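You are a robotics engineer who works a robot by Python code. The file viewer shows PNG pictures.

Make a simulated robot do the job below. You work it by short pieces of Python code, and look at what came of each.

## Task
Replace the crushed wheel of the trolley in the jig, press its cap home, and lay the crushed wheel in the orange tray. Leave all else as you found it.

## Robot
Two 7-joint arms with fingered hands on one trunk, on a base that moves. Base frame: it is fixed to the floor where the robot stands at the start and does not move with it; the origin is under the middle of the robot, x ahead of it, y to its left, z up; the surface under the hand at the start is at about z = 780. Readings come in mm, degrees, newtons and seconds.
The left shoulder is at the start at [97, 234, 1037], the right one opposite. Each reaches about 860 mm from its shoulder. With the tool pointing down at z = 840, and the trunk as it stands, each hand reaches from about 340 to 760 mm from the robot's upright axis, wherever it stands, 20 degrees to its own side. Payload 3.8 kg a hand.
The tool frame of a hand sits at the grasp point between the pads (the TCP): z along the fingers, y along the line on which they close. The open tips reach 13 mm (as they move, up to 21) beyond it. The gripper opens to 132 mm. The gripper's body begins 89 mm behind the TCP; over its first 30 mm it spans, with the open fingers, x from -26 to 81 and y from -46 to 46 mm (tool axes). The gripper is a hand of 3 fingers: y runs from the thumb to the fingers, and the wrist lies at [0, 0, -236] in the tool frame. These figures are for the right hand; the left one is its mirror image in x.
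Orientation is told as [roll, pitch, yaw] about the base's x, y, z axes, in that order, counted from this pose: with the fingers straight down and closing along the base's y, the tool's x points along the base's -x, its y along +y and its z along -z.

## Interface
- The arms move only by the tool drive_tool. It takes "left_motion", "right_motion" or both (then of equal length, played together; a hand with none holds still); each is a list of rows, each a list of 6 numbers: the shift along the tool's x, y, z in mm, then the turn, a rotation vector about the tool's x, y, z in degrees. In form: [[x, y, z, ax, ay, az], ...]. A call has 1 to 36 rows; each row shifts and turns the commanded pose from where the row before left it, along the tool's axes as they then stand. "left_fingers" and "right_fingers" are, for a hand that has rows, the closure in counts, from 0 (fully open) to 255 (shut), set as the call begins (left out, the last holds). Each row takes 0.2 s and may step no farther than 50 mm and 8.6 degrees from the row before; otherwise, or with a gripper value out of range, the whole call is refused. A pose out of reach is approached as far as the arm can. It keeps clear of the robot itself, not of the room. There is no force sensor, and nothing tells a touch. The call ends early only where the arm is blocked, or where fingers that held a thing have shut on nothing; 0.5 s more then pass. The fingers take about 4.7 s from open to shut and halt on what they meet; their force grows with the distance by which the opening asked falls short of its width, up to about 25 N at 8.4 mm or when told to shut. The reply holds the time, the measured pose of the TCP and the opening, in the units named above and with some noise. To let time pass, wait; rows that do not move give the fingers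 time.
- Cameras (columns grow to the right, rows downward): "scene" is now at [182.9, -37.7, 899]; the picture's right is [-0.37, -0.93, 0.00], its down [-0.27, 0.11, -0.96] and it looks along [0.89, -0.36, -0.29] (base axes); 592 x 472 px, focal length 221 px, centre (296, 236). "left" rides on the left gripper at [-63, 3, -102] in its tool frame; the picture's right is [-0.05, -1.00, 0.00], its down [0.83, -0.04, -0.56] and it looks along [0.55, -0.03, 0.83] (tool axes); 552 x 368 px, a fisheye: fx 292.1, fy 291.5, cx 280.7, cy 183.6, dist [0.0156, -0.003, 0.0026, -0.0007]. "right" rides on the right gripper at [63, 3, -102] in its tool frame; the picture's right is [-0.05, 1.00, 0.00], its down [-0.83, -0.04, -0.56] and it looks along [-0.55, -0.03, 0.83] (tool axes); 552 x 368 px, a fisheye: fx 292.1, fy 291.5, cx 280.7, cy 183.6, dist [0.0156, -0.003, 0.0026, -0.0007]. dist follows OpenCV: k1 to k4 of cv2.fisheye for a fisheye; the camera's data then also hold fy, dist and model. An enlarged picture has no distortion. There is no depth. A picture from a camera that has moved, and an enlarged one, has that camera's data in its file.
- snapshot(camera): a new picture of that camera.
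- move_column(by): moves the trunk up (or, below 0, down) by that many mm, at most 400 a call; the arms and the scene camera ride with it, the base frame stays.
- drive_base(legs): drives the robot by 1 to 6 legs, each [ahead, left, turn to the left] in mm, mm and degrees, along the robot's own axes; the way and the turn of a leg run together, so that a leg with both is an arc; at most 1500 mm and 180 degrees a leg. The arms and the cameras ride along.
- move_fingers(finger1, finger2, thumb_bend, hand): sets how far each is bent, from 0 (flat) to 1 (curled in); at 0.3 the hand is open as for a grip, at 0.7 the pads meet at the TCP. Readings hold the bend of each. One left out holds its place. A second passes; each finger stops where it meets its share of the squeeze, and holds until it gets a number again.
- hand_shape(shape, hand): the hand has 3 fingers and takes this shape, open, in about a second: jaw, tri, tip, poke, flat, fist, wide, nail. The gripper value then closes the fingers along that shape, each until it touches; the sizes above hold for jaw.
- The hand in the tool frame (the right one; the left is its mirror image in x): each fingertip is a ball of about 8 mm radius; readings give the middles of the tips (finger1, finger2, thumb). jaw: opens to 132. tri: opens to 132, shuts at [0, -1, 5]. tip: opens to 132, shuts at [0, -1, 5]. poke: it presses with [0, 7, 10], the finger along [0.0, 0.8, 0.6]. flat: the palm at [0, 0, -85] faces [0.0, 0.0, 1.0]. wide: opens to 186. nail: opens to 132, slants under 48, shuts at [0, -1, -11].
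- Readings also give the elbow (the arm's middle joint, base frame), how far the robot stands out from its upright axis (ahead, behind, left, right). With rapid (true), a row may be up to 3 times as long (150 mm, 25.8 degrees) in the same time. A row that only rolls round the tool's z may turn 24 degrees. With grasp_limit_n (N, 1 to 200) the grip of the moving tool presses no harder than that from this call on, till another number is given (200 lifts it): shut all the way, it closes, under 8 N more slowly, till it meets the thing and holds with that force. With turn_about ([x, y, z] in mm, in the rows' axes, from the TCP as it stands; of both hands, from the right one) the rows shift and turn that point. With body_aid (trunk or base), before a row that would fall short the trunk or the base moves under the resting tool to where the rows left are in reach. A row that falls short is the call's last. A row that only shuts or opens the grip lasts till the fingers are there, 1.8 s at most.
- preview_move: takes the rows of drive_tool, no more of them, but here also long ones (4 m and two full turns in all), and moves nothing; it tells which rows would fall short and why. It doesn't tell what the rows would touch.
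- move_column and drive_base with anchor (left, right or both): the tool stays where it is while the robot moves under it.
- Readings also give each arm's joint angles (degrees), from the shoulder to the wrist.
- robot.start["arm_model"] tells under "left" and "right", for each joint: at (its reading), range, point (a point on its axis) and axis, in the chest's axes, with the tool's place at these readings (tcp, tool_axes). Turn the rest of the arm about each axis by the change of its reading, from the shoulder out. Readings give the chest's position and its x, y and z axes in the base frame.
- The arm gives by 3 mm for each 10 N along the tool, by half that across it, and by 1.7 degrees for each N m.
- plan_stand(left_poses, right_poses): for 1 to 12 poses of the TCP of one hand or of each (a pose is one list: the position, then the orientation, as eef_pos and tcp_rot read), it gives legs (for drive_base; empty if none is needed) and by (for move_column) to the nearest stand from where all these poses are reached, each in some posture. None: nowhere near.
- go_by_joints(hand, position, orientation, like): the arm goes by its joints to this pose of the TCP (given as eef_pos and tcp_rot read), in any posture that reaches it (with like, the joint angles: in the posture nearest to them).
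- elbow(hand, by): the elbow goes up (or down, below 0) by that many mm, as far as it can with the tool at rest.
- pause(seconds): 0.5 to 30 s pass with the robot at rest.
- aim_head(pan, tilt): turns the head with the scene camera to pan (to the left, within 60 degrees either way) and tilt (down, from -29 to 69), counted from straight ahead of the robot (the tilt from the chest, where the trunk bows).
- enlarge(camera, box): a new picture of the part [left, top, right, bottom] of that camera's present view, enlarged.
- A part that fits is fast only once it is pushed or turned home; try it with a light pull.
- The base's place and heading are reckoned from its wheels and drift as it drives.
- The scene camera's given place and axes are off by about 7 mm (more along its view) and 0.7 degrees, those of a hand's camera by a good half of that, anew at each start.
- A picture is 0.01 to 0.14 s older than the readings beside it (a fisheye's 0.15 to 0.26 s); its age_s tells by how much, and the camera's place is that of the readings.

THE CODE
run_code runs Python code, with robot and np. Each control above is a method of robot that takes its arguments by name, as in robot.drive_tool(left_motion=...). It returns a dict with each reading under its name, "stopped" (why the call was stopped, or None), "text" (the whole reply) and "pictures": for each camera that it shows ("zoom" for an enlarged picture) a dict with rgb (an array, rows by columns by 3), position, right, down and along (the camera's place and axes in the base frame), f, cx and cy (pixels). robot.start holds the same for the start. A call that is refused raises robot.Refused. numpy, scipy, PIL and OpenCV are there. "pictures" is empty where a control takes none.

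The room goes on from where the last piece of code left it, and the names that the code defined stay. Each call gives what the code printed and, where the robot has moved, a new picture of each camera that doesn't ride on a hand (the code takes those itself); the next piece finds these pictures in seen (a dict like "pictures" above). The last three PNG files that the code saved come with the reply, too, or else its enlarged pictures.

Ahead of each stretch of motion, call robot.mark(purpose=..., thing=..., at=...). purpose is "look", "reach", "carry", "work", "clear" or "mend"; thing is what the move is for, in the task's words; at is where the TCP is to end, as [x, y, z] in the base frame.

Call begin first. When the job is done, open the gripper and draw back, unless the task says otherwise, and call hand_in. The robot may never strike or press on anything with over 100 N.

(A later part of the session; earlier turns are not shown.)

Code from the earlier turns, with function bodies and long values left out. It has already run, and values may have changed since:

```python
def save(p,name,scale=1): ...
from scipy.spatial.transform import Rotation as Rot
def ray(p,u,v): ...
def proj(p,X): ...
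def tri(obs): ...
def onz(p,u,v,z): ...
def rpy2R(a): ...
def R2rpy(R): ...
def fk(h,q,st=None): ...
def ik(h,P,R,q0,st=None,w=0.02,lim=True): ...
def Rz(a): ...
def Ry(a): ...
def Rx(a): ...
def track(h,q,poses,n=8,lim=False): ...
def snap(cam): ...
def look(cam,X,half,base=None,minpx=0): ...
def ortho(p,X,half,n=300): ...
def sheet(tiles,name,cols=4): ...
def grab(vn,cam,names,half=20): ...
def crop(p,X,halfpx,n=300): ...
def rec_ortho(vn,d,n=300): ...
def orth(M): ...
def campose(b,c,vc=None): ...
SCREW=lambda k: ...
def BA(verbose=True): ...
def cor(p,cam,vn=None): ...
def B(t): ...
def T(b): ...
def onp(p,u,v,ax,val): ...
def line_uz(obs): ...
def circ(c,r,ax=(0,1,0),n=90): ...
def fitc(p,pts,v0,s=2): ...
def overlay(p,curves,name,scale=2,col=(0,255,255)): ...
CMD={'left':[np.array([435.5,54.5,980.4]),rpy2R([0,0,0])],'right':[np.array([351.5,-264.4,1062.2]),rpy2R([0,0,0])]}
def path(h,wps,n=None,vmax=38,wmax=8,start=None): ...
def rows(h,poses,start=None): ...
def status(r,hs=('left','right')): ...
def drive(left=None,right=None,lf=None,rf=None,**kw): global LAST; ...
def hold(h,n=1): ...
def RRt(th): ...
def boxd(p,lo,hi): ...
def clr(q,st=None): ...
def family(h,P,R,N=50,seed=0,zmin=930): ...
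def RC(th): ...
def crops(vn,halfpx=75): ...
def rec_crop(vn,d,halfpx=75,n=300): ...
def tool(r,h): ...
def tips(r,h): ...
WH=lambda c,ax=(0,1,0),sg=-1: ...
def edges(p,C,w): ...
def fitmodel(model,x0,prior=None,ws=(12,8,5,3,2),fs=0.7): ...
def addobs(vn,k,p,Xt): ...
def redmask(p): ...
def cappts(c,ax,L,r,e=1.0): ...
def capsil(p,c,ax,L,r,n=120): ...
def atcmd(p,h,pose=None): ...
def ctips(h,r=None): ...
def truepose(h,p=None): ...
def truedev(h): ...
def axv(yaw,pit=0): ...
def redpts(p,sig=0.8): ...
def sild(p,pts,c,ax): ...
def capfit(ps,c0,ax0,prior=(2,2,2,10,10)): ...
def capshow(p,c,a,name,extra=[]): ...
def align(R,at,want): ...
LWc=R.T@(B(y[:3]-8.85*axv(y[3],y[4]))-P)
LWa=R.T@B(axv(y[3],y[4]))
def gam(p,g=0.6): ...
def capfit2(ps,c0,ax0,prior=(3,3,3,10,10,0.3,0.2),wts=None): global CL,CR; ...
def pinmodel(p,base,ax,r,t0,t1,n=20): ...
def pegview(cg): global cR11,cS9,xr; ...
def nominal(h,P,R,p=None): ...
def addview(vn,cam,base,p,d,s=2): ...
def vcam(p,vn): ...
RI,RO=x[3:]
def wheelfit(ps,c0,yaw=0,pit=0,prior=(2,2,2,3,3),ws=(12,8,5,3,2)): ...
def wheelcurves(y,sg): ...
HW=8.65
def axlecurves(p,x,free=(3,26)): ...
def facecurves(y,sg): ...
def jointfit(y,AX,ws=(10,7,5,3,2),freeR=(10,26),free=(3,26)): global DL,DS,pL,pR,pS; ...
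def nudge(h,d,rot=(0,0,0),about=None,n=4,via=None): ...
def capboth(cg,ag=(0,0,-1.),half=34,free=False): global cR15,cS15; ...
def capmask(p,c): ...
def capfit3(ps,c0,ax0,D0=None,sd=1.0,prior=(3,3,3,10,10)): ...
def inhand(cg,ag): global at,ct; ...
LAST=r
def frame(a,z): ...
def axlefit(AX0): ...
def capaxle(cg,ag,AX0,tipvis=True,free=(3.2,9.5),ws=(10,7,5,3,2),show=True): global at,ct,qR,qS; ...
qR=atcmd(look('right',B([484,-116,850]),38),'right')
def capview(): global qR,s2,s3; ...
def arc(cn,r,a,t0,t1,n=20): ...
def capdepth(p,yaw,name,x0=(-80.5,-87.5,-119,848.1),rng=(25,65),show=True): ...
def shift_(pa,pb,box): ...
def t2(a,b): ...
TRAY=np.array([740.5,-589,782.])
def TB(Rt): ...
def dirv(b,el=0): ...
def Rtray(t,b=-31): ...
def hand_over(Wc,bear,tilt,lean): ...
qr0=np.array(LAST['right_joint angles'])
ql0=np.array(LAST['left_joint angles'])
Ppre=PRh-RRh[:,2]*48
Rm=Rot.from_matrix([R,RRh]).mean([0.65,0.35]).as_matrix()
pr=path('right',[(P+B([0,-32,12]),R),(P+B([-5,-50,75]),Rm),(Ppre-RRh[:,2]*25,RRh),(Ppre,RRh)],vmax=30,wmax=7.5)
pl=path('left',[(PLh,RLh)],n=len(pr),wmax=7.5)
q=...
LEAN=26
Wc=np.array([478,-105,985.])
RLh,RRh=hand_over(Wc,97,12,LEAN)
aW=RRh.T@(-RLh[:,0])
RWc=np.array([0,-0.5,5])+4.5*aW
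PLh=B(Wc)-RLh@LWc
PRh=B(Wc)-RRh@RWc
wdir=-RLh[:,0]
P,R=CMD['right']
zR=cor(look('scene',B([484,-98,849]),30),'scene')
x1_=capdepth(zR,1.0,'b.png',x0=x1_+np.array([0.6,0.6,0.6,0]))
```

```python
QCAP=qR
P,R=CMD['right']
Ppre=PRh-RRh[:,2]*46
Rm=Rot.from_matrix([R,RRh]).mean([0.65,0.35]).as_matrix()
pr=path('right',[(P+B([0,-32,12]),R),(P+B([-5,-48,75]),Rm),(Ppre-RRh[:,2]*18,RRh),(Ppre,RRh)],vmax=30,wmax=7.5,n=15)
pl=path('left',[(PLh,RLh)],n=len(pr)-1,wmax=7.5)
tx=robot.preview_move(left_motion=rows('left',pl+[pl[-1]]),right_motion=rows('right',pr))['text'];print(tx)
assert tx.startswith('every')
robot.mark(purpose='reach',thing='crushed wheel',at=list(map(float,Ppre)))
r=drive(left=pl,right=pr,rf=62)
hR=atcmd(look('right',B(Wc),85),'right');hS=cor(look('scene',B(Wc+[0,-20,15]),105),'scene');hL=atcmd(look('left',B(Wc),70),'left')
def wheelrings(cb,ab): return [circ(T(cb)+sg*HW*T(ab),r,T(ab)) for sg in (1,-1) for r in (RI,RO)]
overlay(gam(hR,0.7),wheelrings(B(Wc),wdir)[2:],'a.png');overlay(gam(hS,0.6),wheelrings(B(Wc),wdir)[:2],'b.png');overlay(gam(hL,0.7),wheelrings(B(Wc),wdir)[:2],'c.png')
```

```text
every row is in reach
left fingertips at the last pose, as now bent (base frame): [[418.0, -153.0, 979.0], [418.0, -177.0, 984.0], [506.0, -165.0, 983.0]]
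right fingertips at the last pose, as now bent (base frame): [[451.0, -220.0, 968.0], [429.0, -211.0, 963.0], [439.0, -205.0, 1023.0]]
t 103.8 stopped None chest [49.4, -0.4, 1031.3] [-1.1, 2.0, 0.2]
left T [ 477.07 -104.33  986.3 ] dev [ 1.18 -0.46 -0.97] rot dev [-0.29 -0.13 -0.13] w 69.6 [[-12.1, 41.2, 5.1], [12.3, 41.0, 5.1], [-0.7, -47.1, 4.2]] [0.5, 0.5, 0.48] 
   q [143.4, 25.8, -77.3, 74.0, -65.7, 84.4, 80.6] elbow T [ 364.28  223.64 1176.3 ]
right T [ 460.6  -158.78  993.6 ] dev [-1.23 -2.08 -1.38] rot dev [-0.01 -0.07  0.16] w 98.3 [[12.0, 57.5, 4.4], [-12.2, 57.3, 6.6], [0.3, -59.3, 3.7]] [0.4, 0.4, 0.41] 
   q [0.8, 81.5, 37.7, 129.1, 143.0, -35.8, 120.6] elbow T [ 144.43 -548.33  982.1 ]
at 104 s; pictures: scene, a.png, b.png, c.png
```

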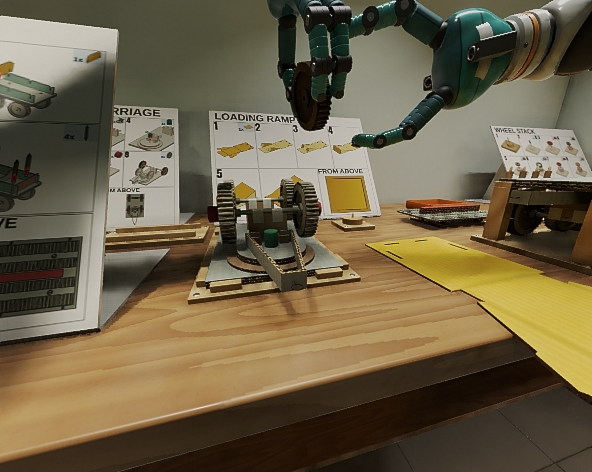

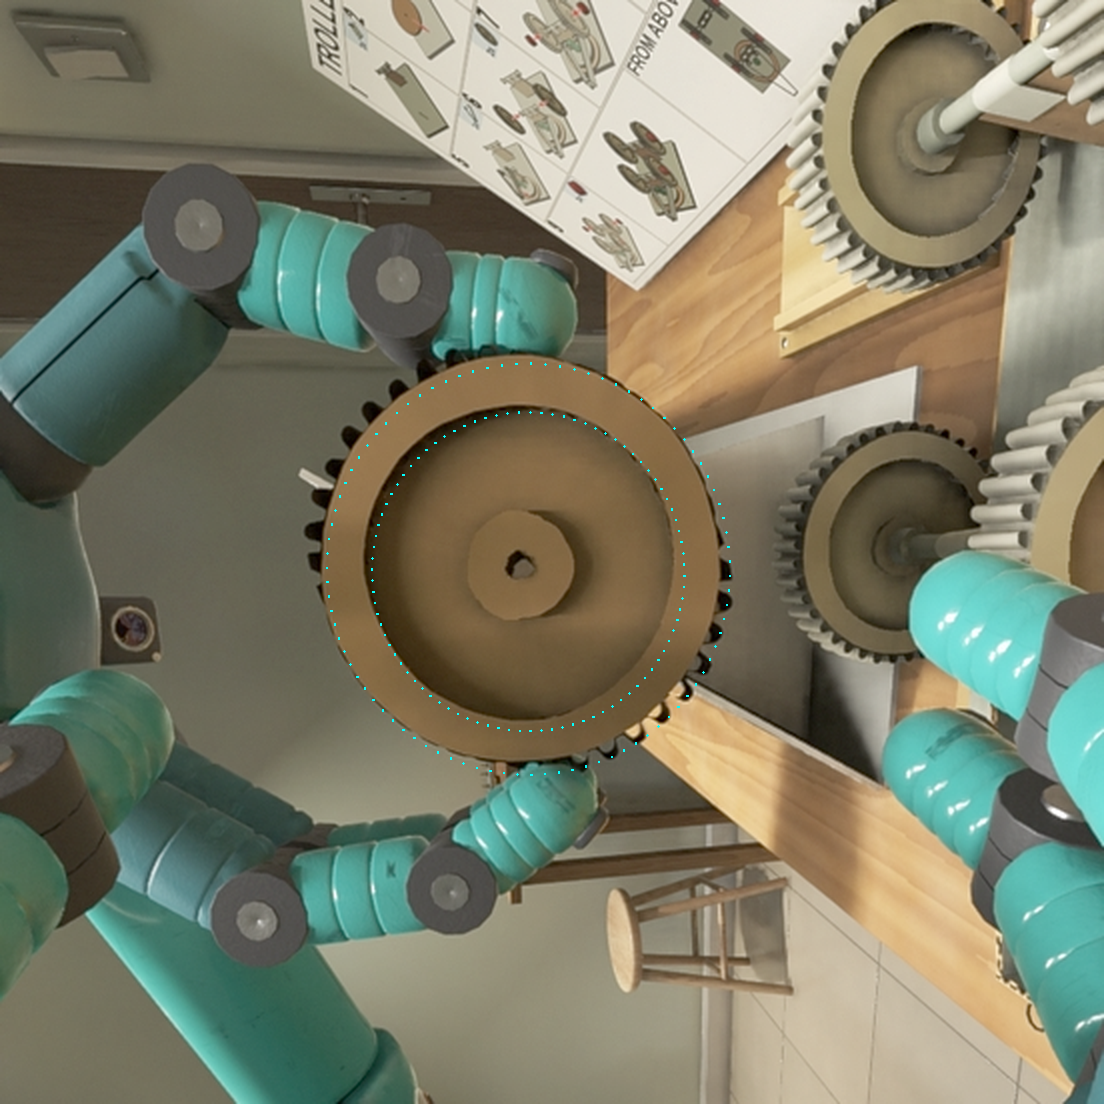

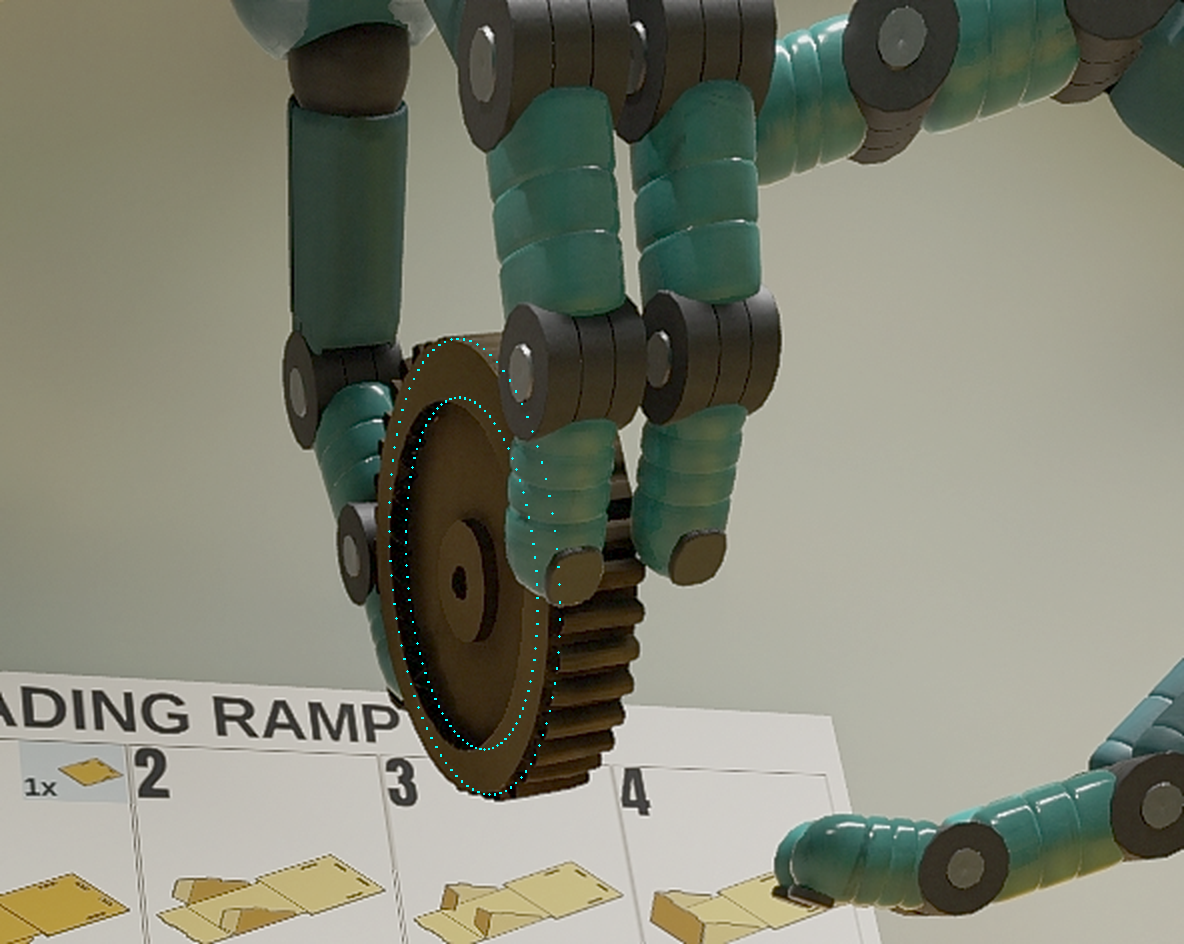

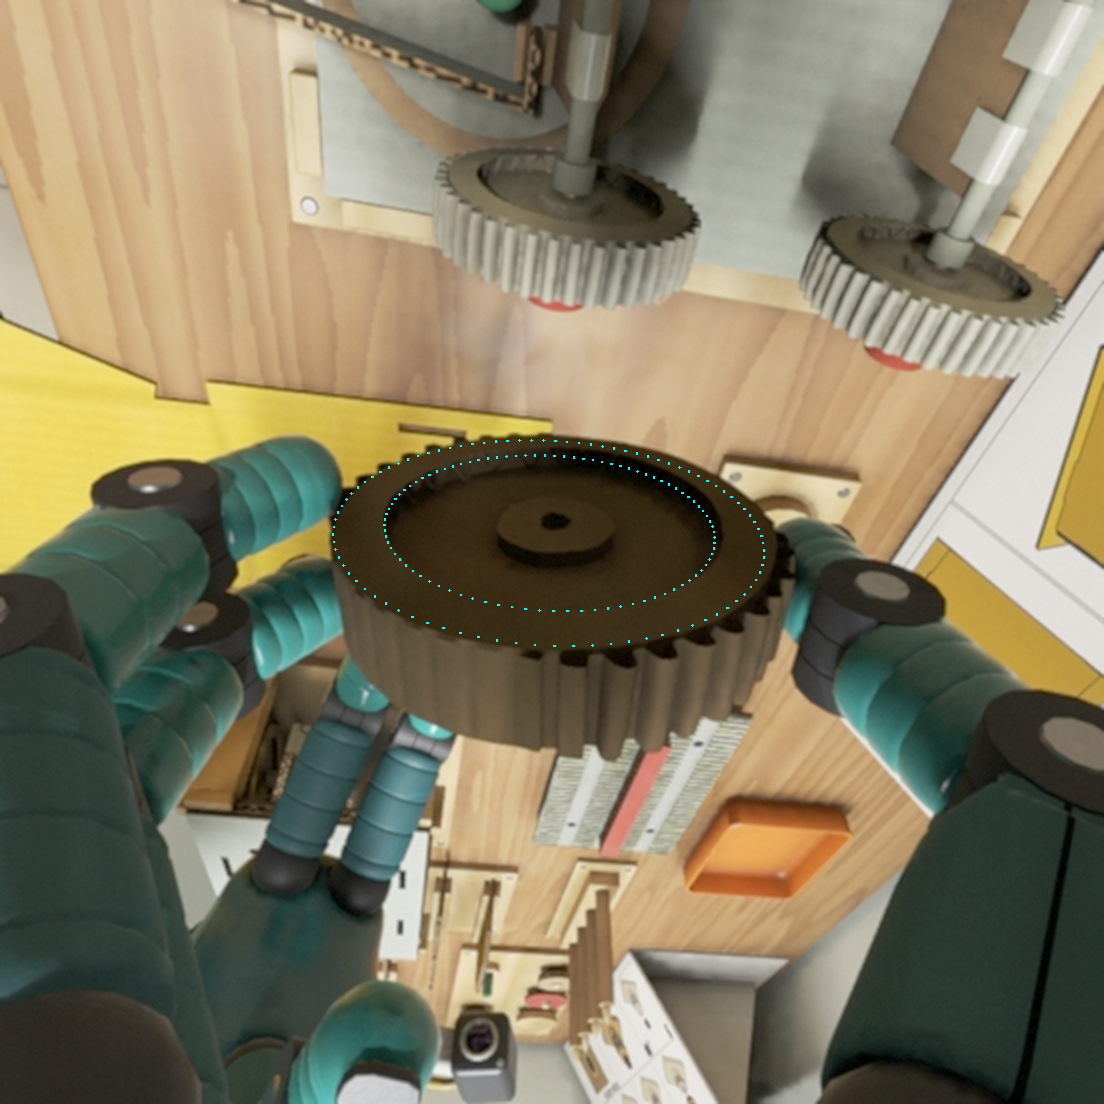

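```python
yw,pt_=7,-12
print(axv(yw,pt_),T(wdir))
y1,i=wheelfit([(hR,-1)],Wc+[1.5,1,1.5],yw,pt_);print('right',y1,i)
y2,i=wheelfit([(hS,1)],Wc+[1.5,1,0],yw,pt_);print('scene',y2,i)
y3,i=wheelfit([(hR,-1),(hS,1)],Wc+[1.5,1,1],yw,pt_);print('both',y3,i)
overlay(gam(hR,0.7),wheelcurves(y1,-1),'a.png')
tL=cor(look('left',B([690,-650,810]),190),'left');save(gam(tL,0.8),'b.png',2)
tr=np.array([[691,-523],[790,-523],[790,-655],[691,-655],[691,-523.]])
def rect(z): return np.concatenate([np.c_[np.linspace(tr[i],tr[i+1],20),np.full(20,z)] for i in range(4)])
overlay(gam(tL,0.8),[rect(801.3)],'b.png')
tS=cor(robot.enlarge(camera='scene',box=[385,110,590,270])['pictures']['zoom'],'scene');overlay(gam(tS,0.7),[rect(801.3)],'c.png')
```

```text
[-0.12  0.97 -0.21] [-0.12  0.97 -0.21]
right [ 479.72 -102.99  986.11    7.61  -13.85] n=170/180 rms=0.68
scene [ 479.27 -102.62  984.98    7.7   -12.48] n=150/180 rms=0.88
both [ 479.76 -102.62  986.05    7.5   -12.04] n=297/360 rms=0.83
at 104 s; pictures: a.png, b.png, c.png
```

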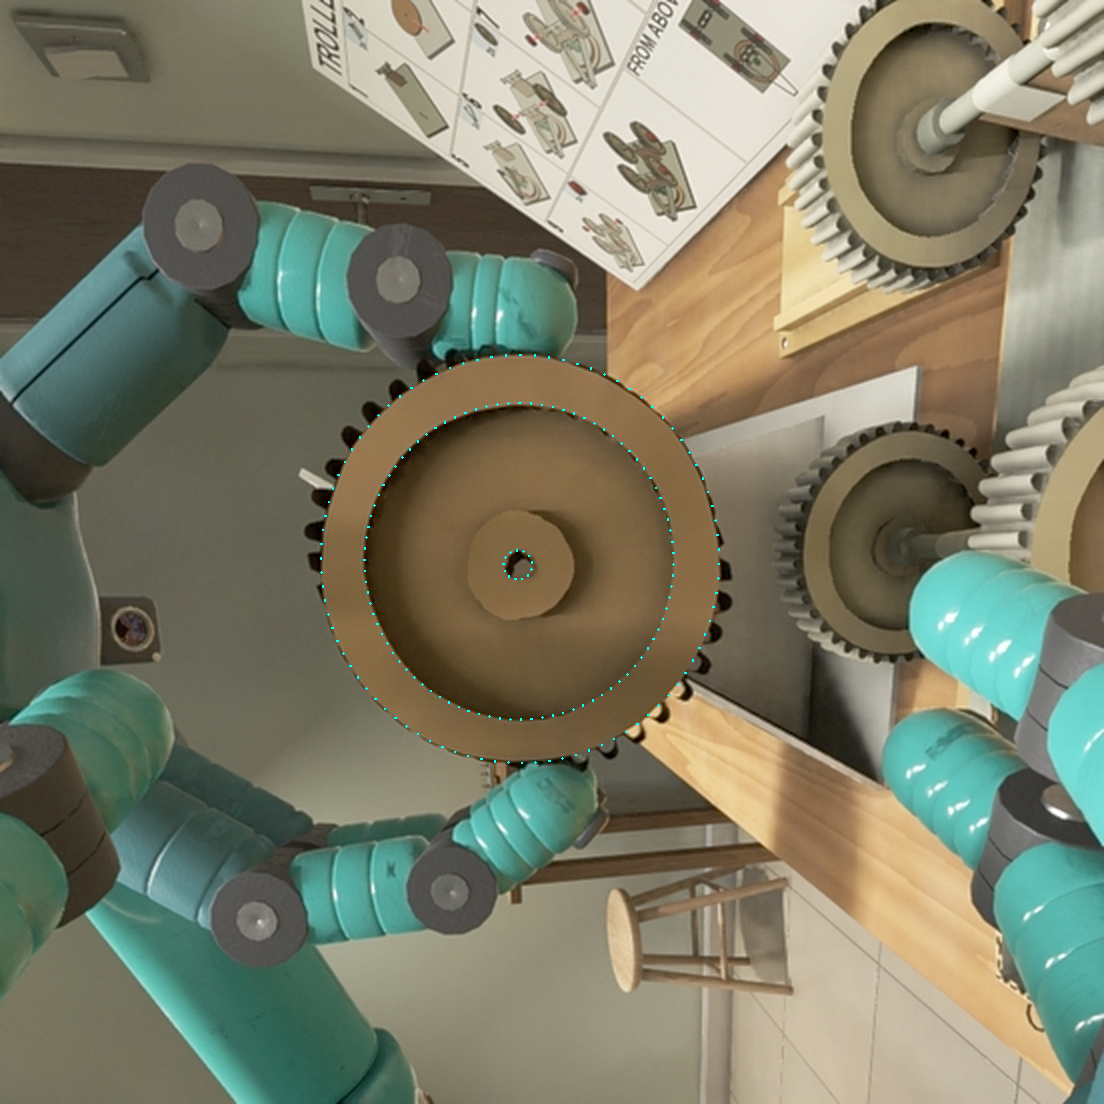

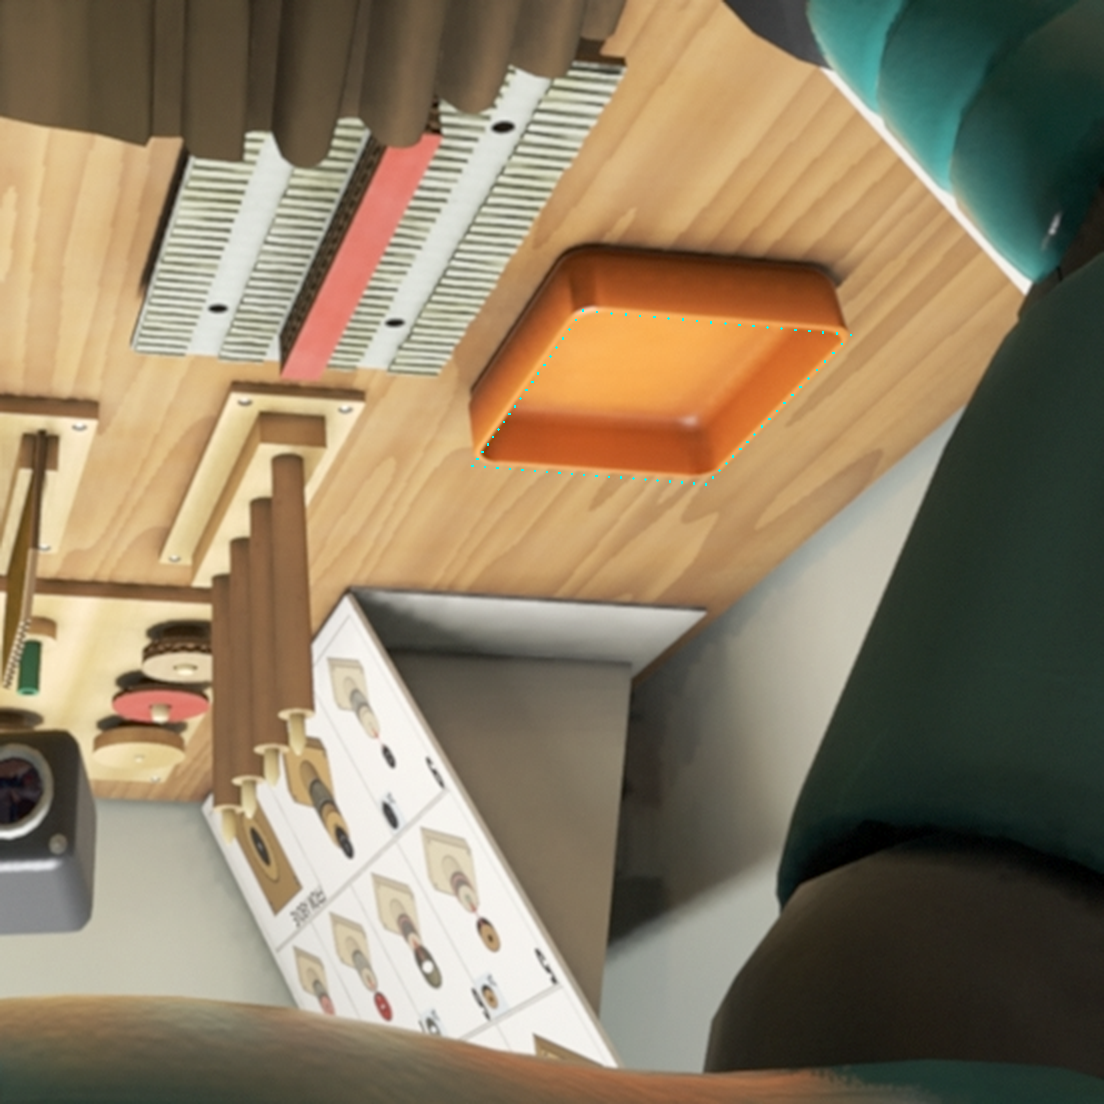

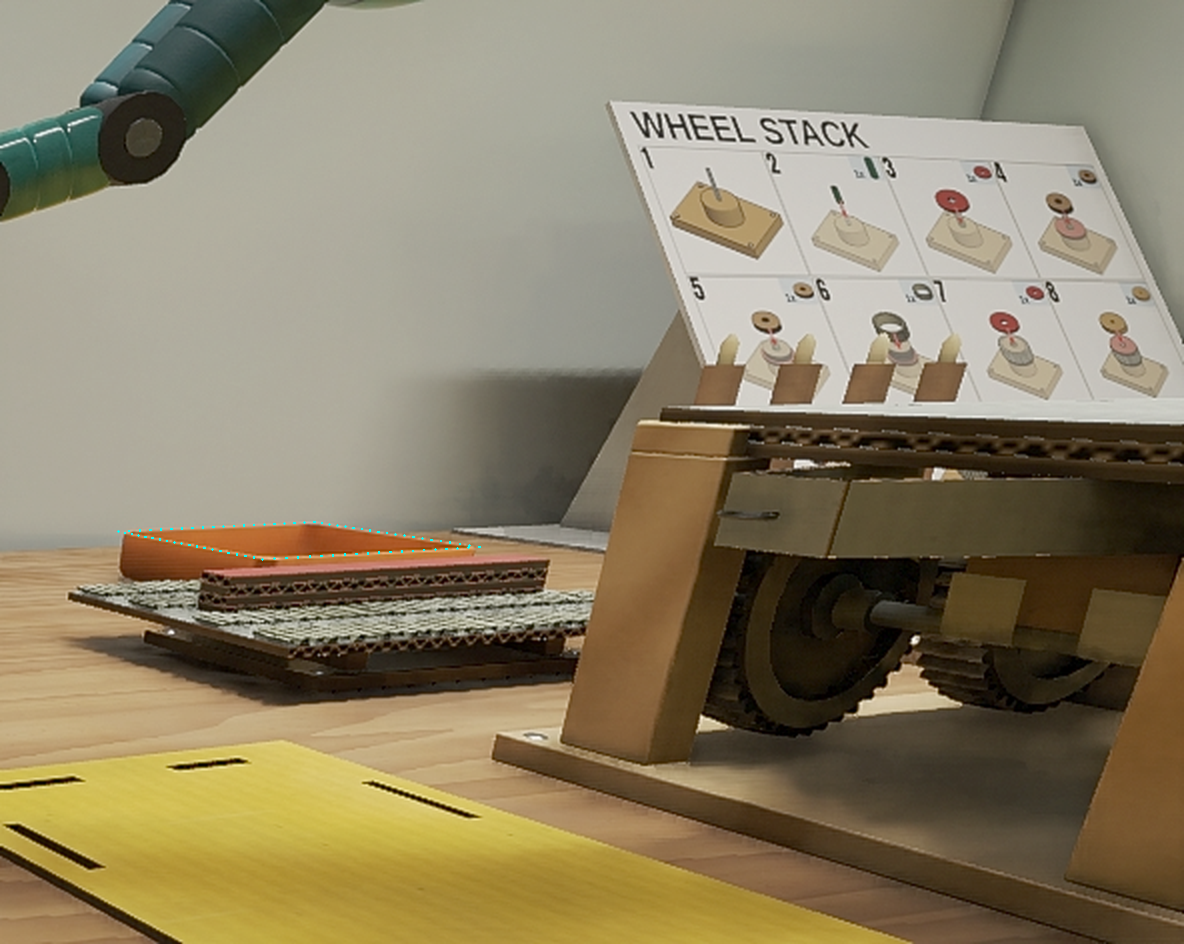

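```python
Wm=np.array([479.7,-102.9,986.0]);PRh=B(Wm)-RRh@RWc
robot.mark(purpose='reach',thing='crushed wheel',at=list(map(float,PRh)))
r=drive(right=path('right',[(PRh,RRh)],n=6),rf=82)
hR=atcmd(look('right',B(Wm),75),'right');hS=cor(look('scene',B(Wc+[0,-20,15]),90),'scene');hL=atcmd(look('left',B(Wc+[0,0,15]),75),'left')
y1,i=wheelfit([(hR,-1)],Wm,7.5,-12.5);print('right',y1,i,'in tool',RRh.T@(B(y1[:3])-PRh),RWc)
overlay(gam(hR,0.7),wheelcurves(y1,-1),'a.png');save(gam(hS,0.6),'b.png',2);save(gam(hL,0.7),'c.png',2)
```

```text
t 105.4 stopped None chest [50.2, 0.9, 1031.0] [-1.1, 2.0, 0.2]
right T [ 477.85 -111.99  986.8 ] dev [-0.76  0.01 -0.58] rot dev [-0.04 -0.17  0.16] w 85.5 [[12.9, 52.2, 4.9], [-11.9, 51.8, 6.1], [-0.2, -54.5, 3.2]] [0.43, 0.43, 0.45] 
   q [15.7, 87.4, 20.9, 130.3, 138.2, -26.2, 125.7] elbow T [ 191.65 -538.41  997.4 ]
right [ 477.8  -103.12  986.01    7.67  -12.33] n=175/180 rms=0.68 in tool [-3.7  -0.51  8.22] [-1.97 -0.5   9.04]
at 105 s; pictures: scene, a.png, b.png, c.png
```

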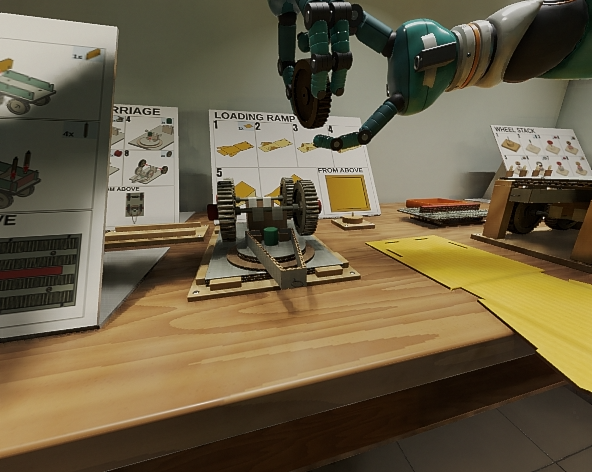

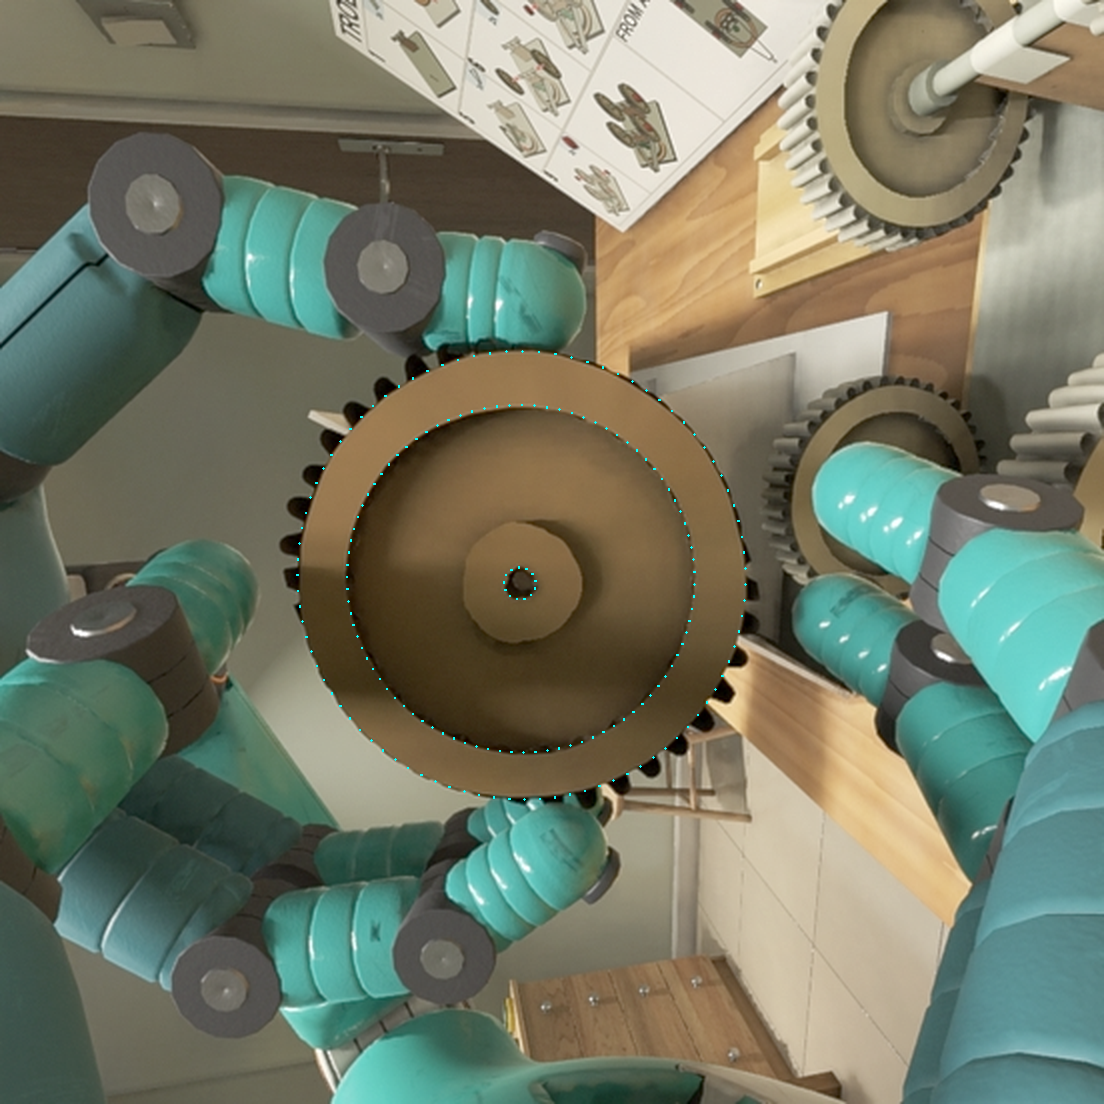

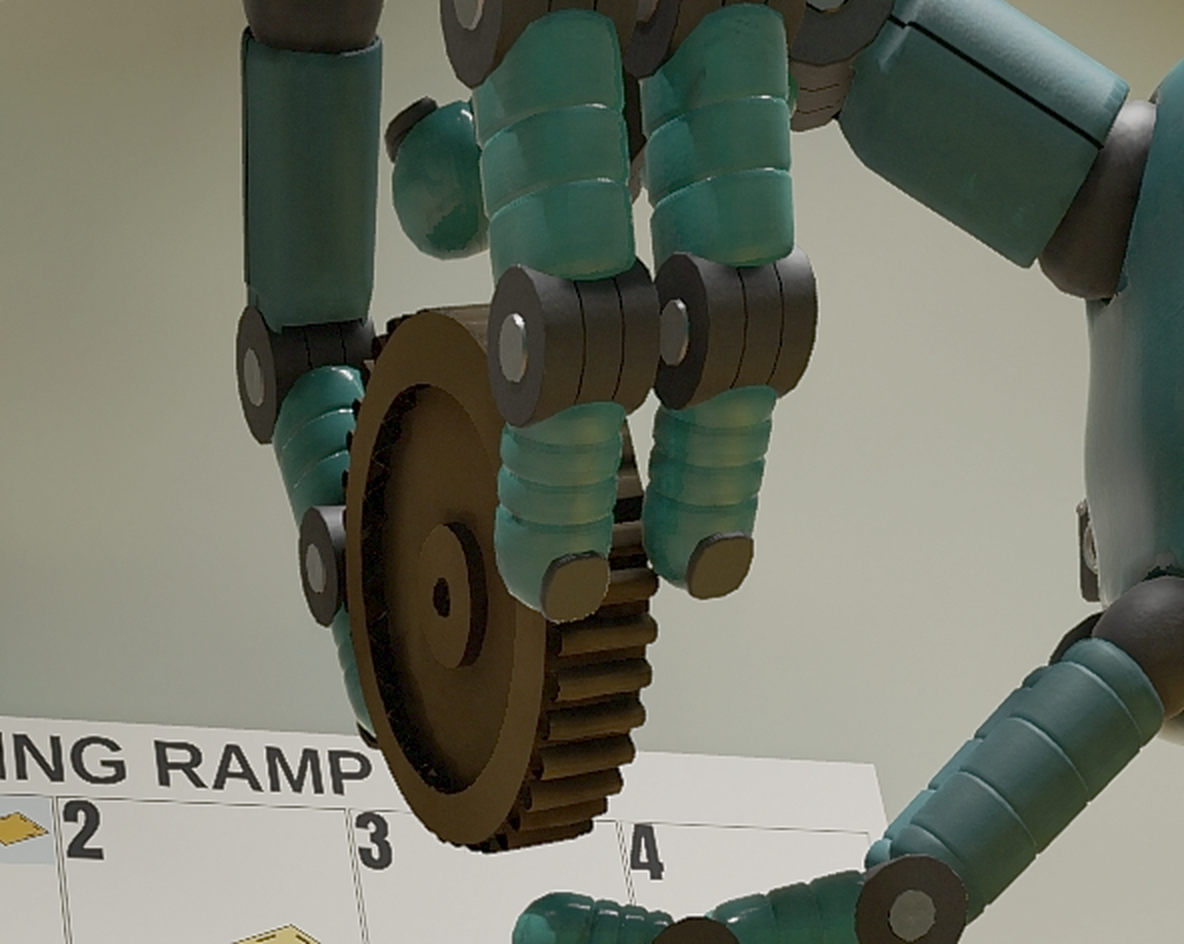

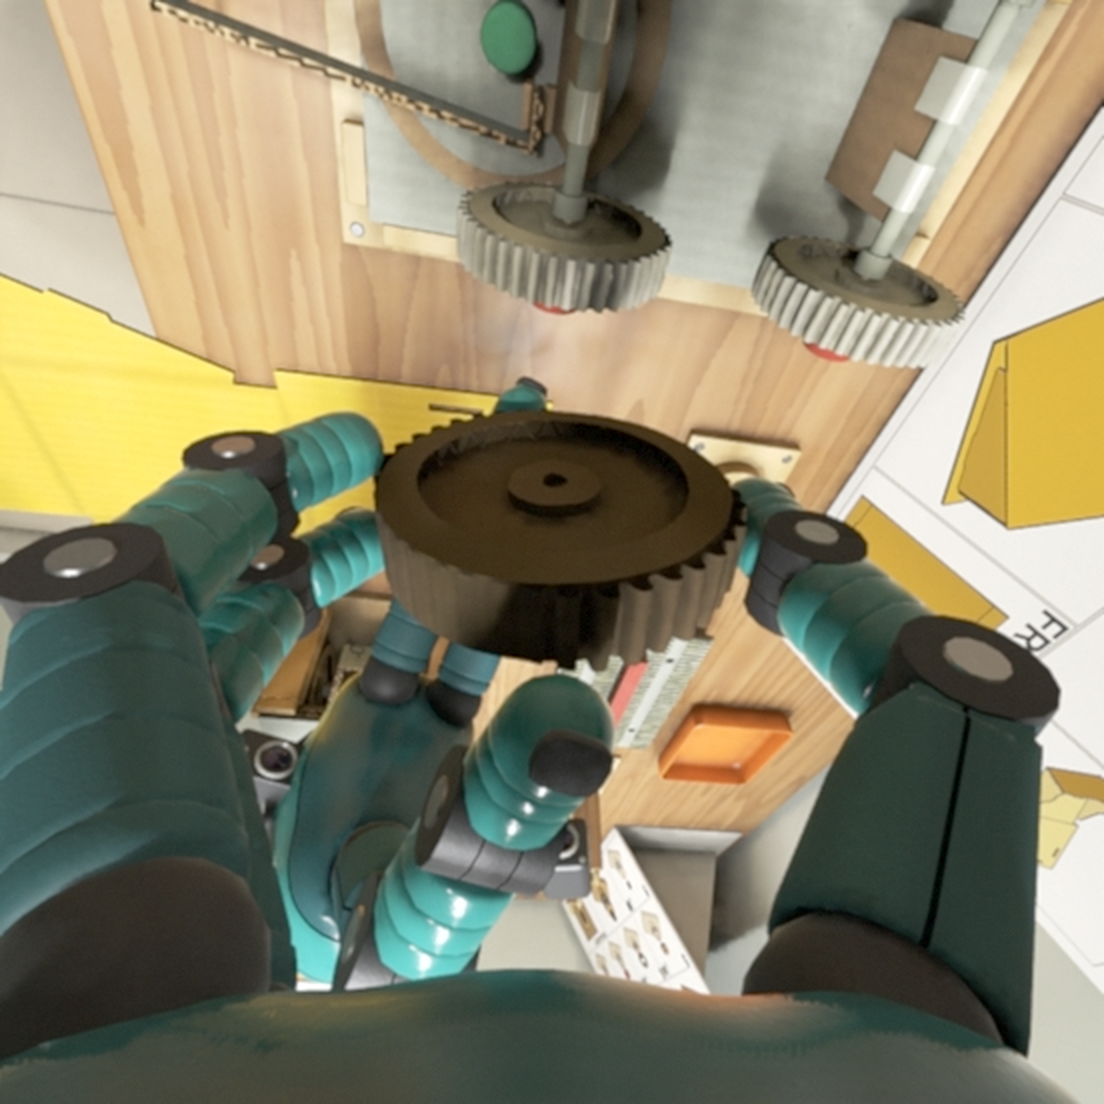

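```python
PRh=PRh+B([-1.7,0.5,0])
robot.mark(purpose='reach',thing='crushed wheel',at=list(map(float,PRh)))
r=drive(right=[(PRh,RRh)]*3,rf=255,grasp_limit_n=12)
hR=atcmd(look('right',B(Wm),75),'right');hS=cor(look('scene',B(Wc+[0,-20,0]),90),'scene');hL=atcmd(look('left',B(Wc+[0,0,15]),75),'left')
y1,i=wheelfit([(hR,-1)],y1[:3],7.5,-12.5);print('right',y1,i,'in tool',RRh.T@(B(y1[:3])-PRh),RWc)
overlay(gam(hR,0.7),wheelcurves(y1,-1),'a.png');save(gam(hS,0.6),'b.png',2);save(gam(hL,0.7),'c.png',2)
```

```text
t 106.4 stopped None chest [50.1, 0.9, 1031.1] [-1.1, 2.0, 0.2]
right T [ 476.44 -111.16  987.1 ] dev [-0.47  0.34 -0.28] rot dev [-0.17 -0.23  0.15] w 75.1 [[11.9, 42.9, 5.0], [-11.5, 43.5, 4.9], [-0.6, -52.5, 2.8]] [0.49, 0.49, 0.45] 
   q [15.2, 87.4, 21.2, 130.6, 138.0, -26.1, 125.9] elbow T [ 192.46 -540.72  996.5 ]
right [ 477.8  -103.3   986.53    7.72  -12.95] n=177/180 rms=0.72 in tool [-1.82 -0.84  8.05] [-1.97 -0.5   9.04]
at 107 s; pictures: scene, a.png, b.png, c.png
```

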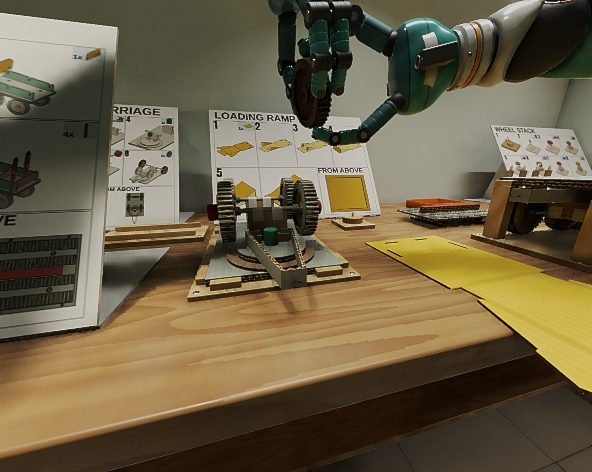

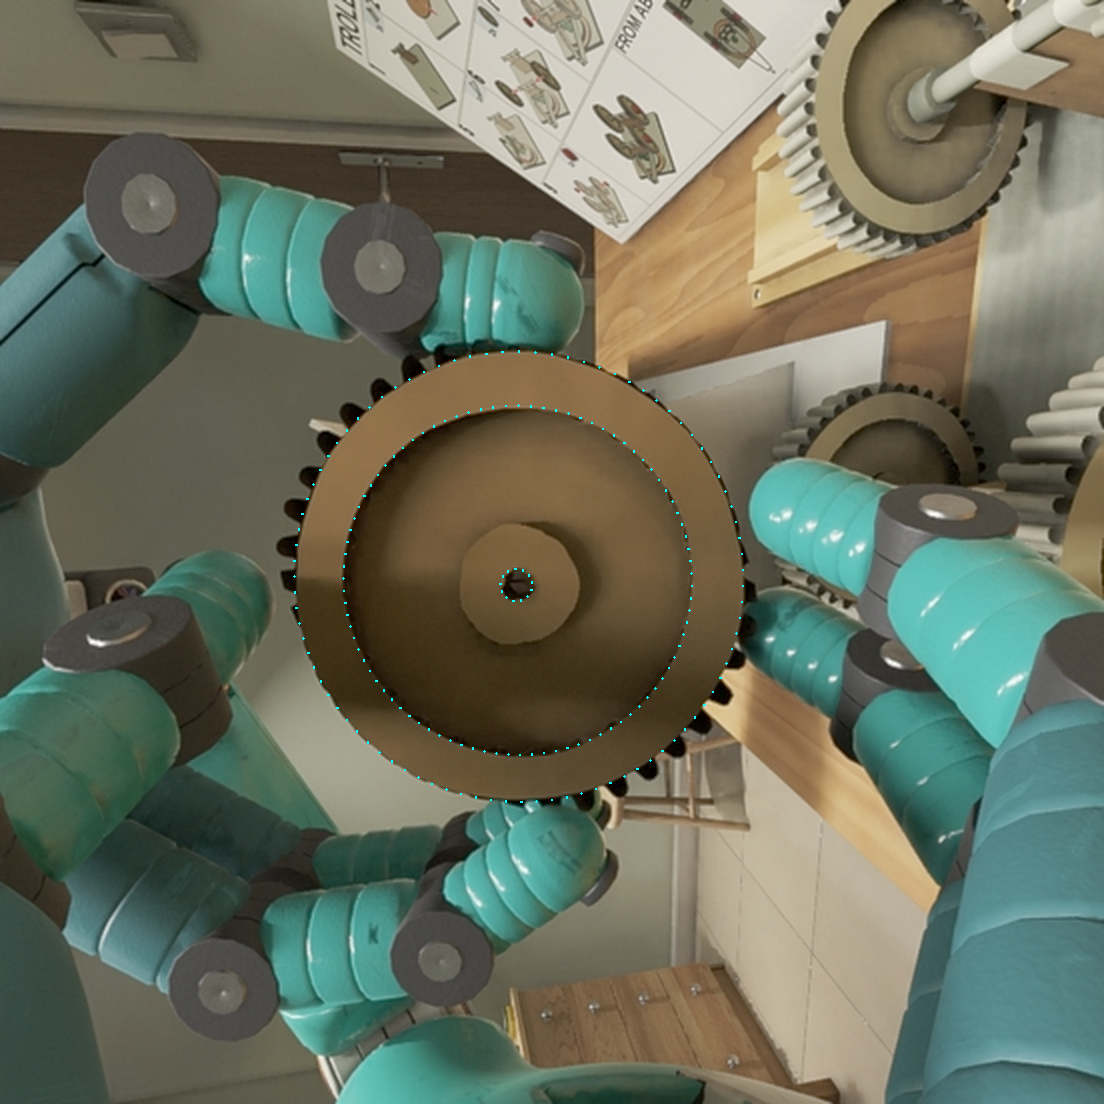

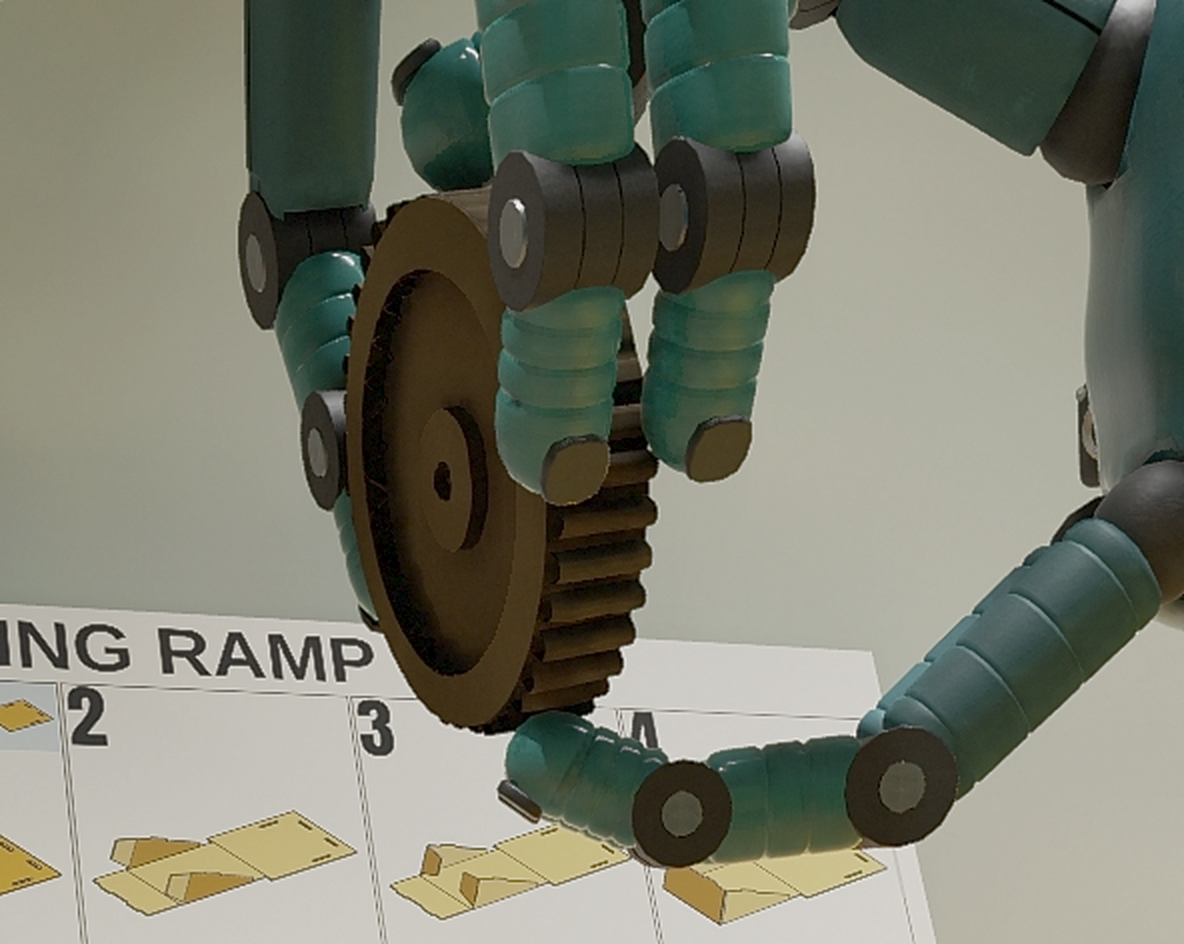

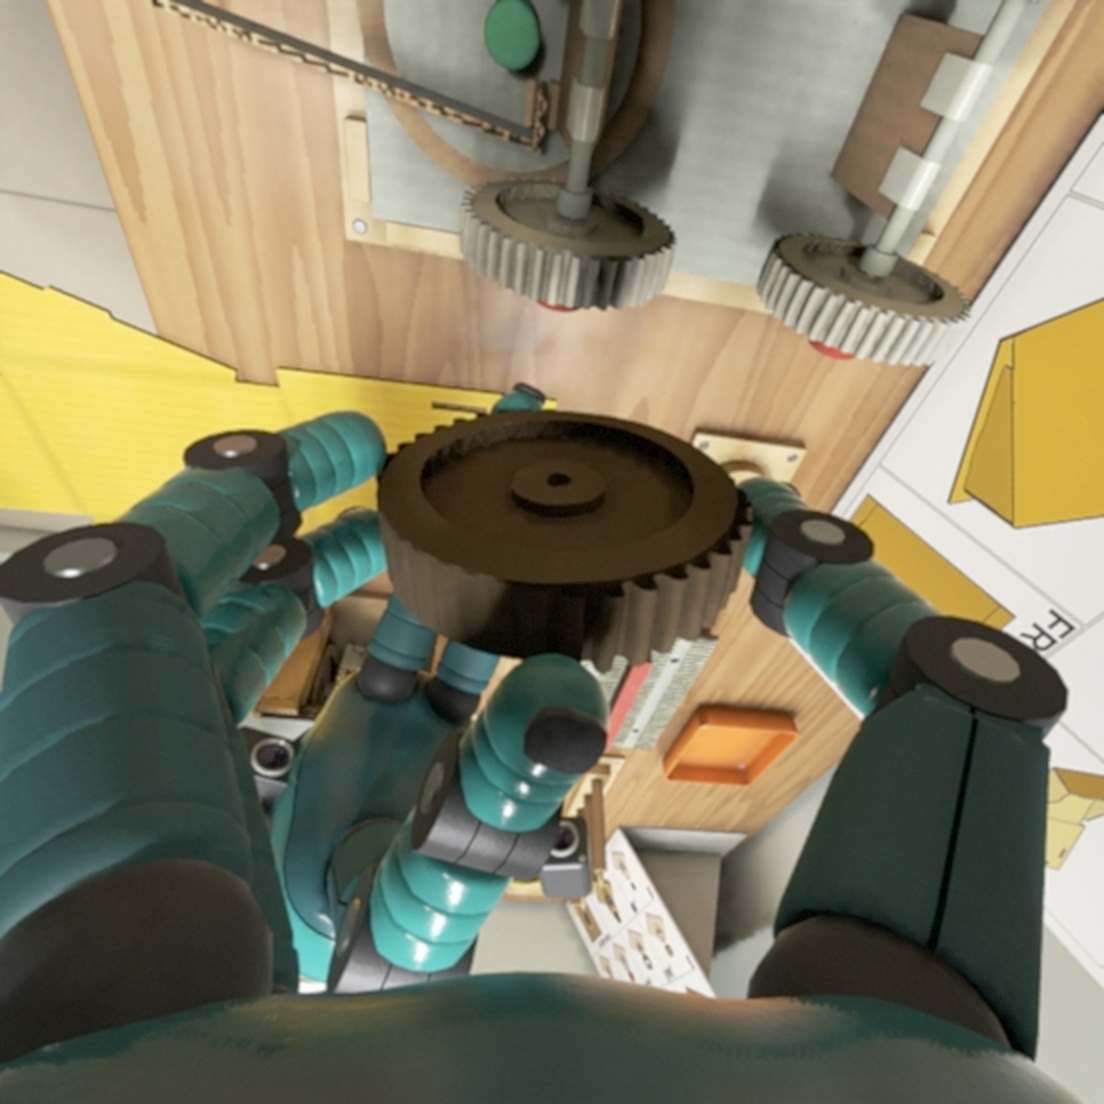

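```python
r=robot.pause(seconds=0.8);LAST=r;status(r)
def hv():
    global hR,hS,hL,y1
    P,R=CMD['right']
    hR=atcmd(look('right',B(Wm),75),'right');hS=cor(look('scene',B(Wc+[0,-20,0]),90),'scene');hL=atcmd(look('left',B(Wc+[0,0,15]),75),'left')
    y1,i=wheelfit([(hR,-1)],y1[:3],y1[3],y1[4]);print('right',y1,i,'in tool',R.T@(B(y1[:3])-P),R.T@B(axv(y1[3],y1[4])))
    overlay(gam(hR,0.7),wheelcurves(y1,-1),'a.png');save(gam(hS,0.6),'b.png',2);save(gam(hL,0.7),'c.png',2)
hv()
```

```text
t 107.5 stopped None chest [50.1, 0.9, 1031.1] [-1.1, 2.0, 0.2]
left T [ 475.44 -104.23  987.6 ] dev [-0.44 -0.37  0.33] rot dev [-0.29 -0.13 -0.23] w 69.6 [[-12.1, 41.2, 5.1], [12.3, 41.0, 5.1], [-0.7, -47.1, 4.2]] [0.5, 0.5, 0.48] 
   q [143.8, 25.8, -77.1, 73.9, -65.6, 84.6, 80.5] elbow T [ 362.46  221.39 1170.4 ]
right T [ 476.52 -111.05  987.2 ] dev [-0.39  0.45 -0.18] rot dev [-0.01 -0.07  0.16] w 70.2 [[11.9, 42.7, 5.1], [-11.8, 42.4, 5.9], [0.1, -46.5, 3.9]] [0.49, 0.5, 0.48] 
   q [15.3, 87.4, 21.2, 130.6, 138.1, -26.1, 125.9] elbow T [ 192.46 -540.72  996.5 ]
right [ 477.78 -103.53  986.18    7.78  -13.22] n=179/180 rms=0.66 in tool [-1.8  -0.45  7.89] [-0.45  0.02  0.89]
at 108 s; pictures: scene, a.png, b.png, c.png
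```

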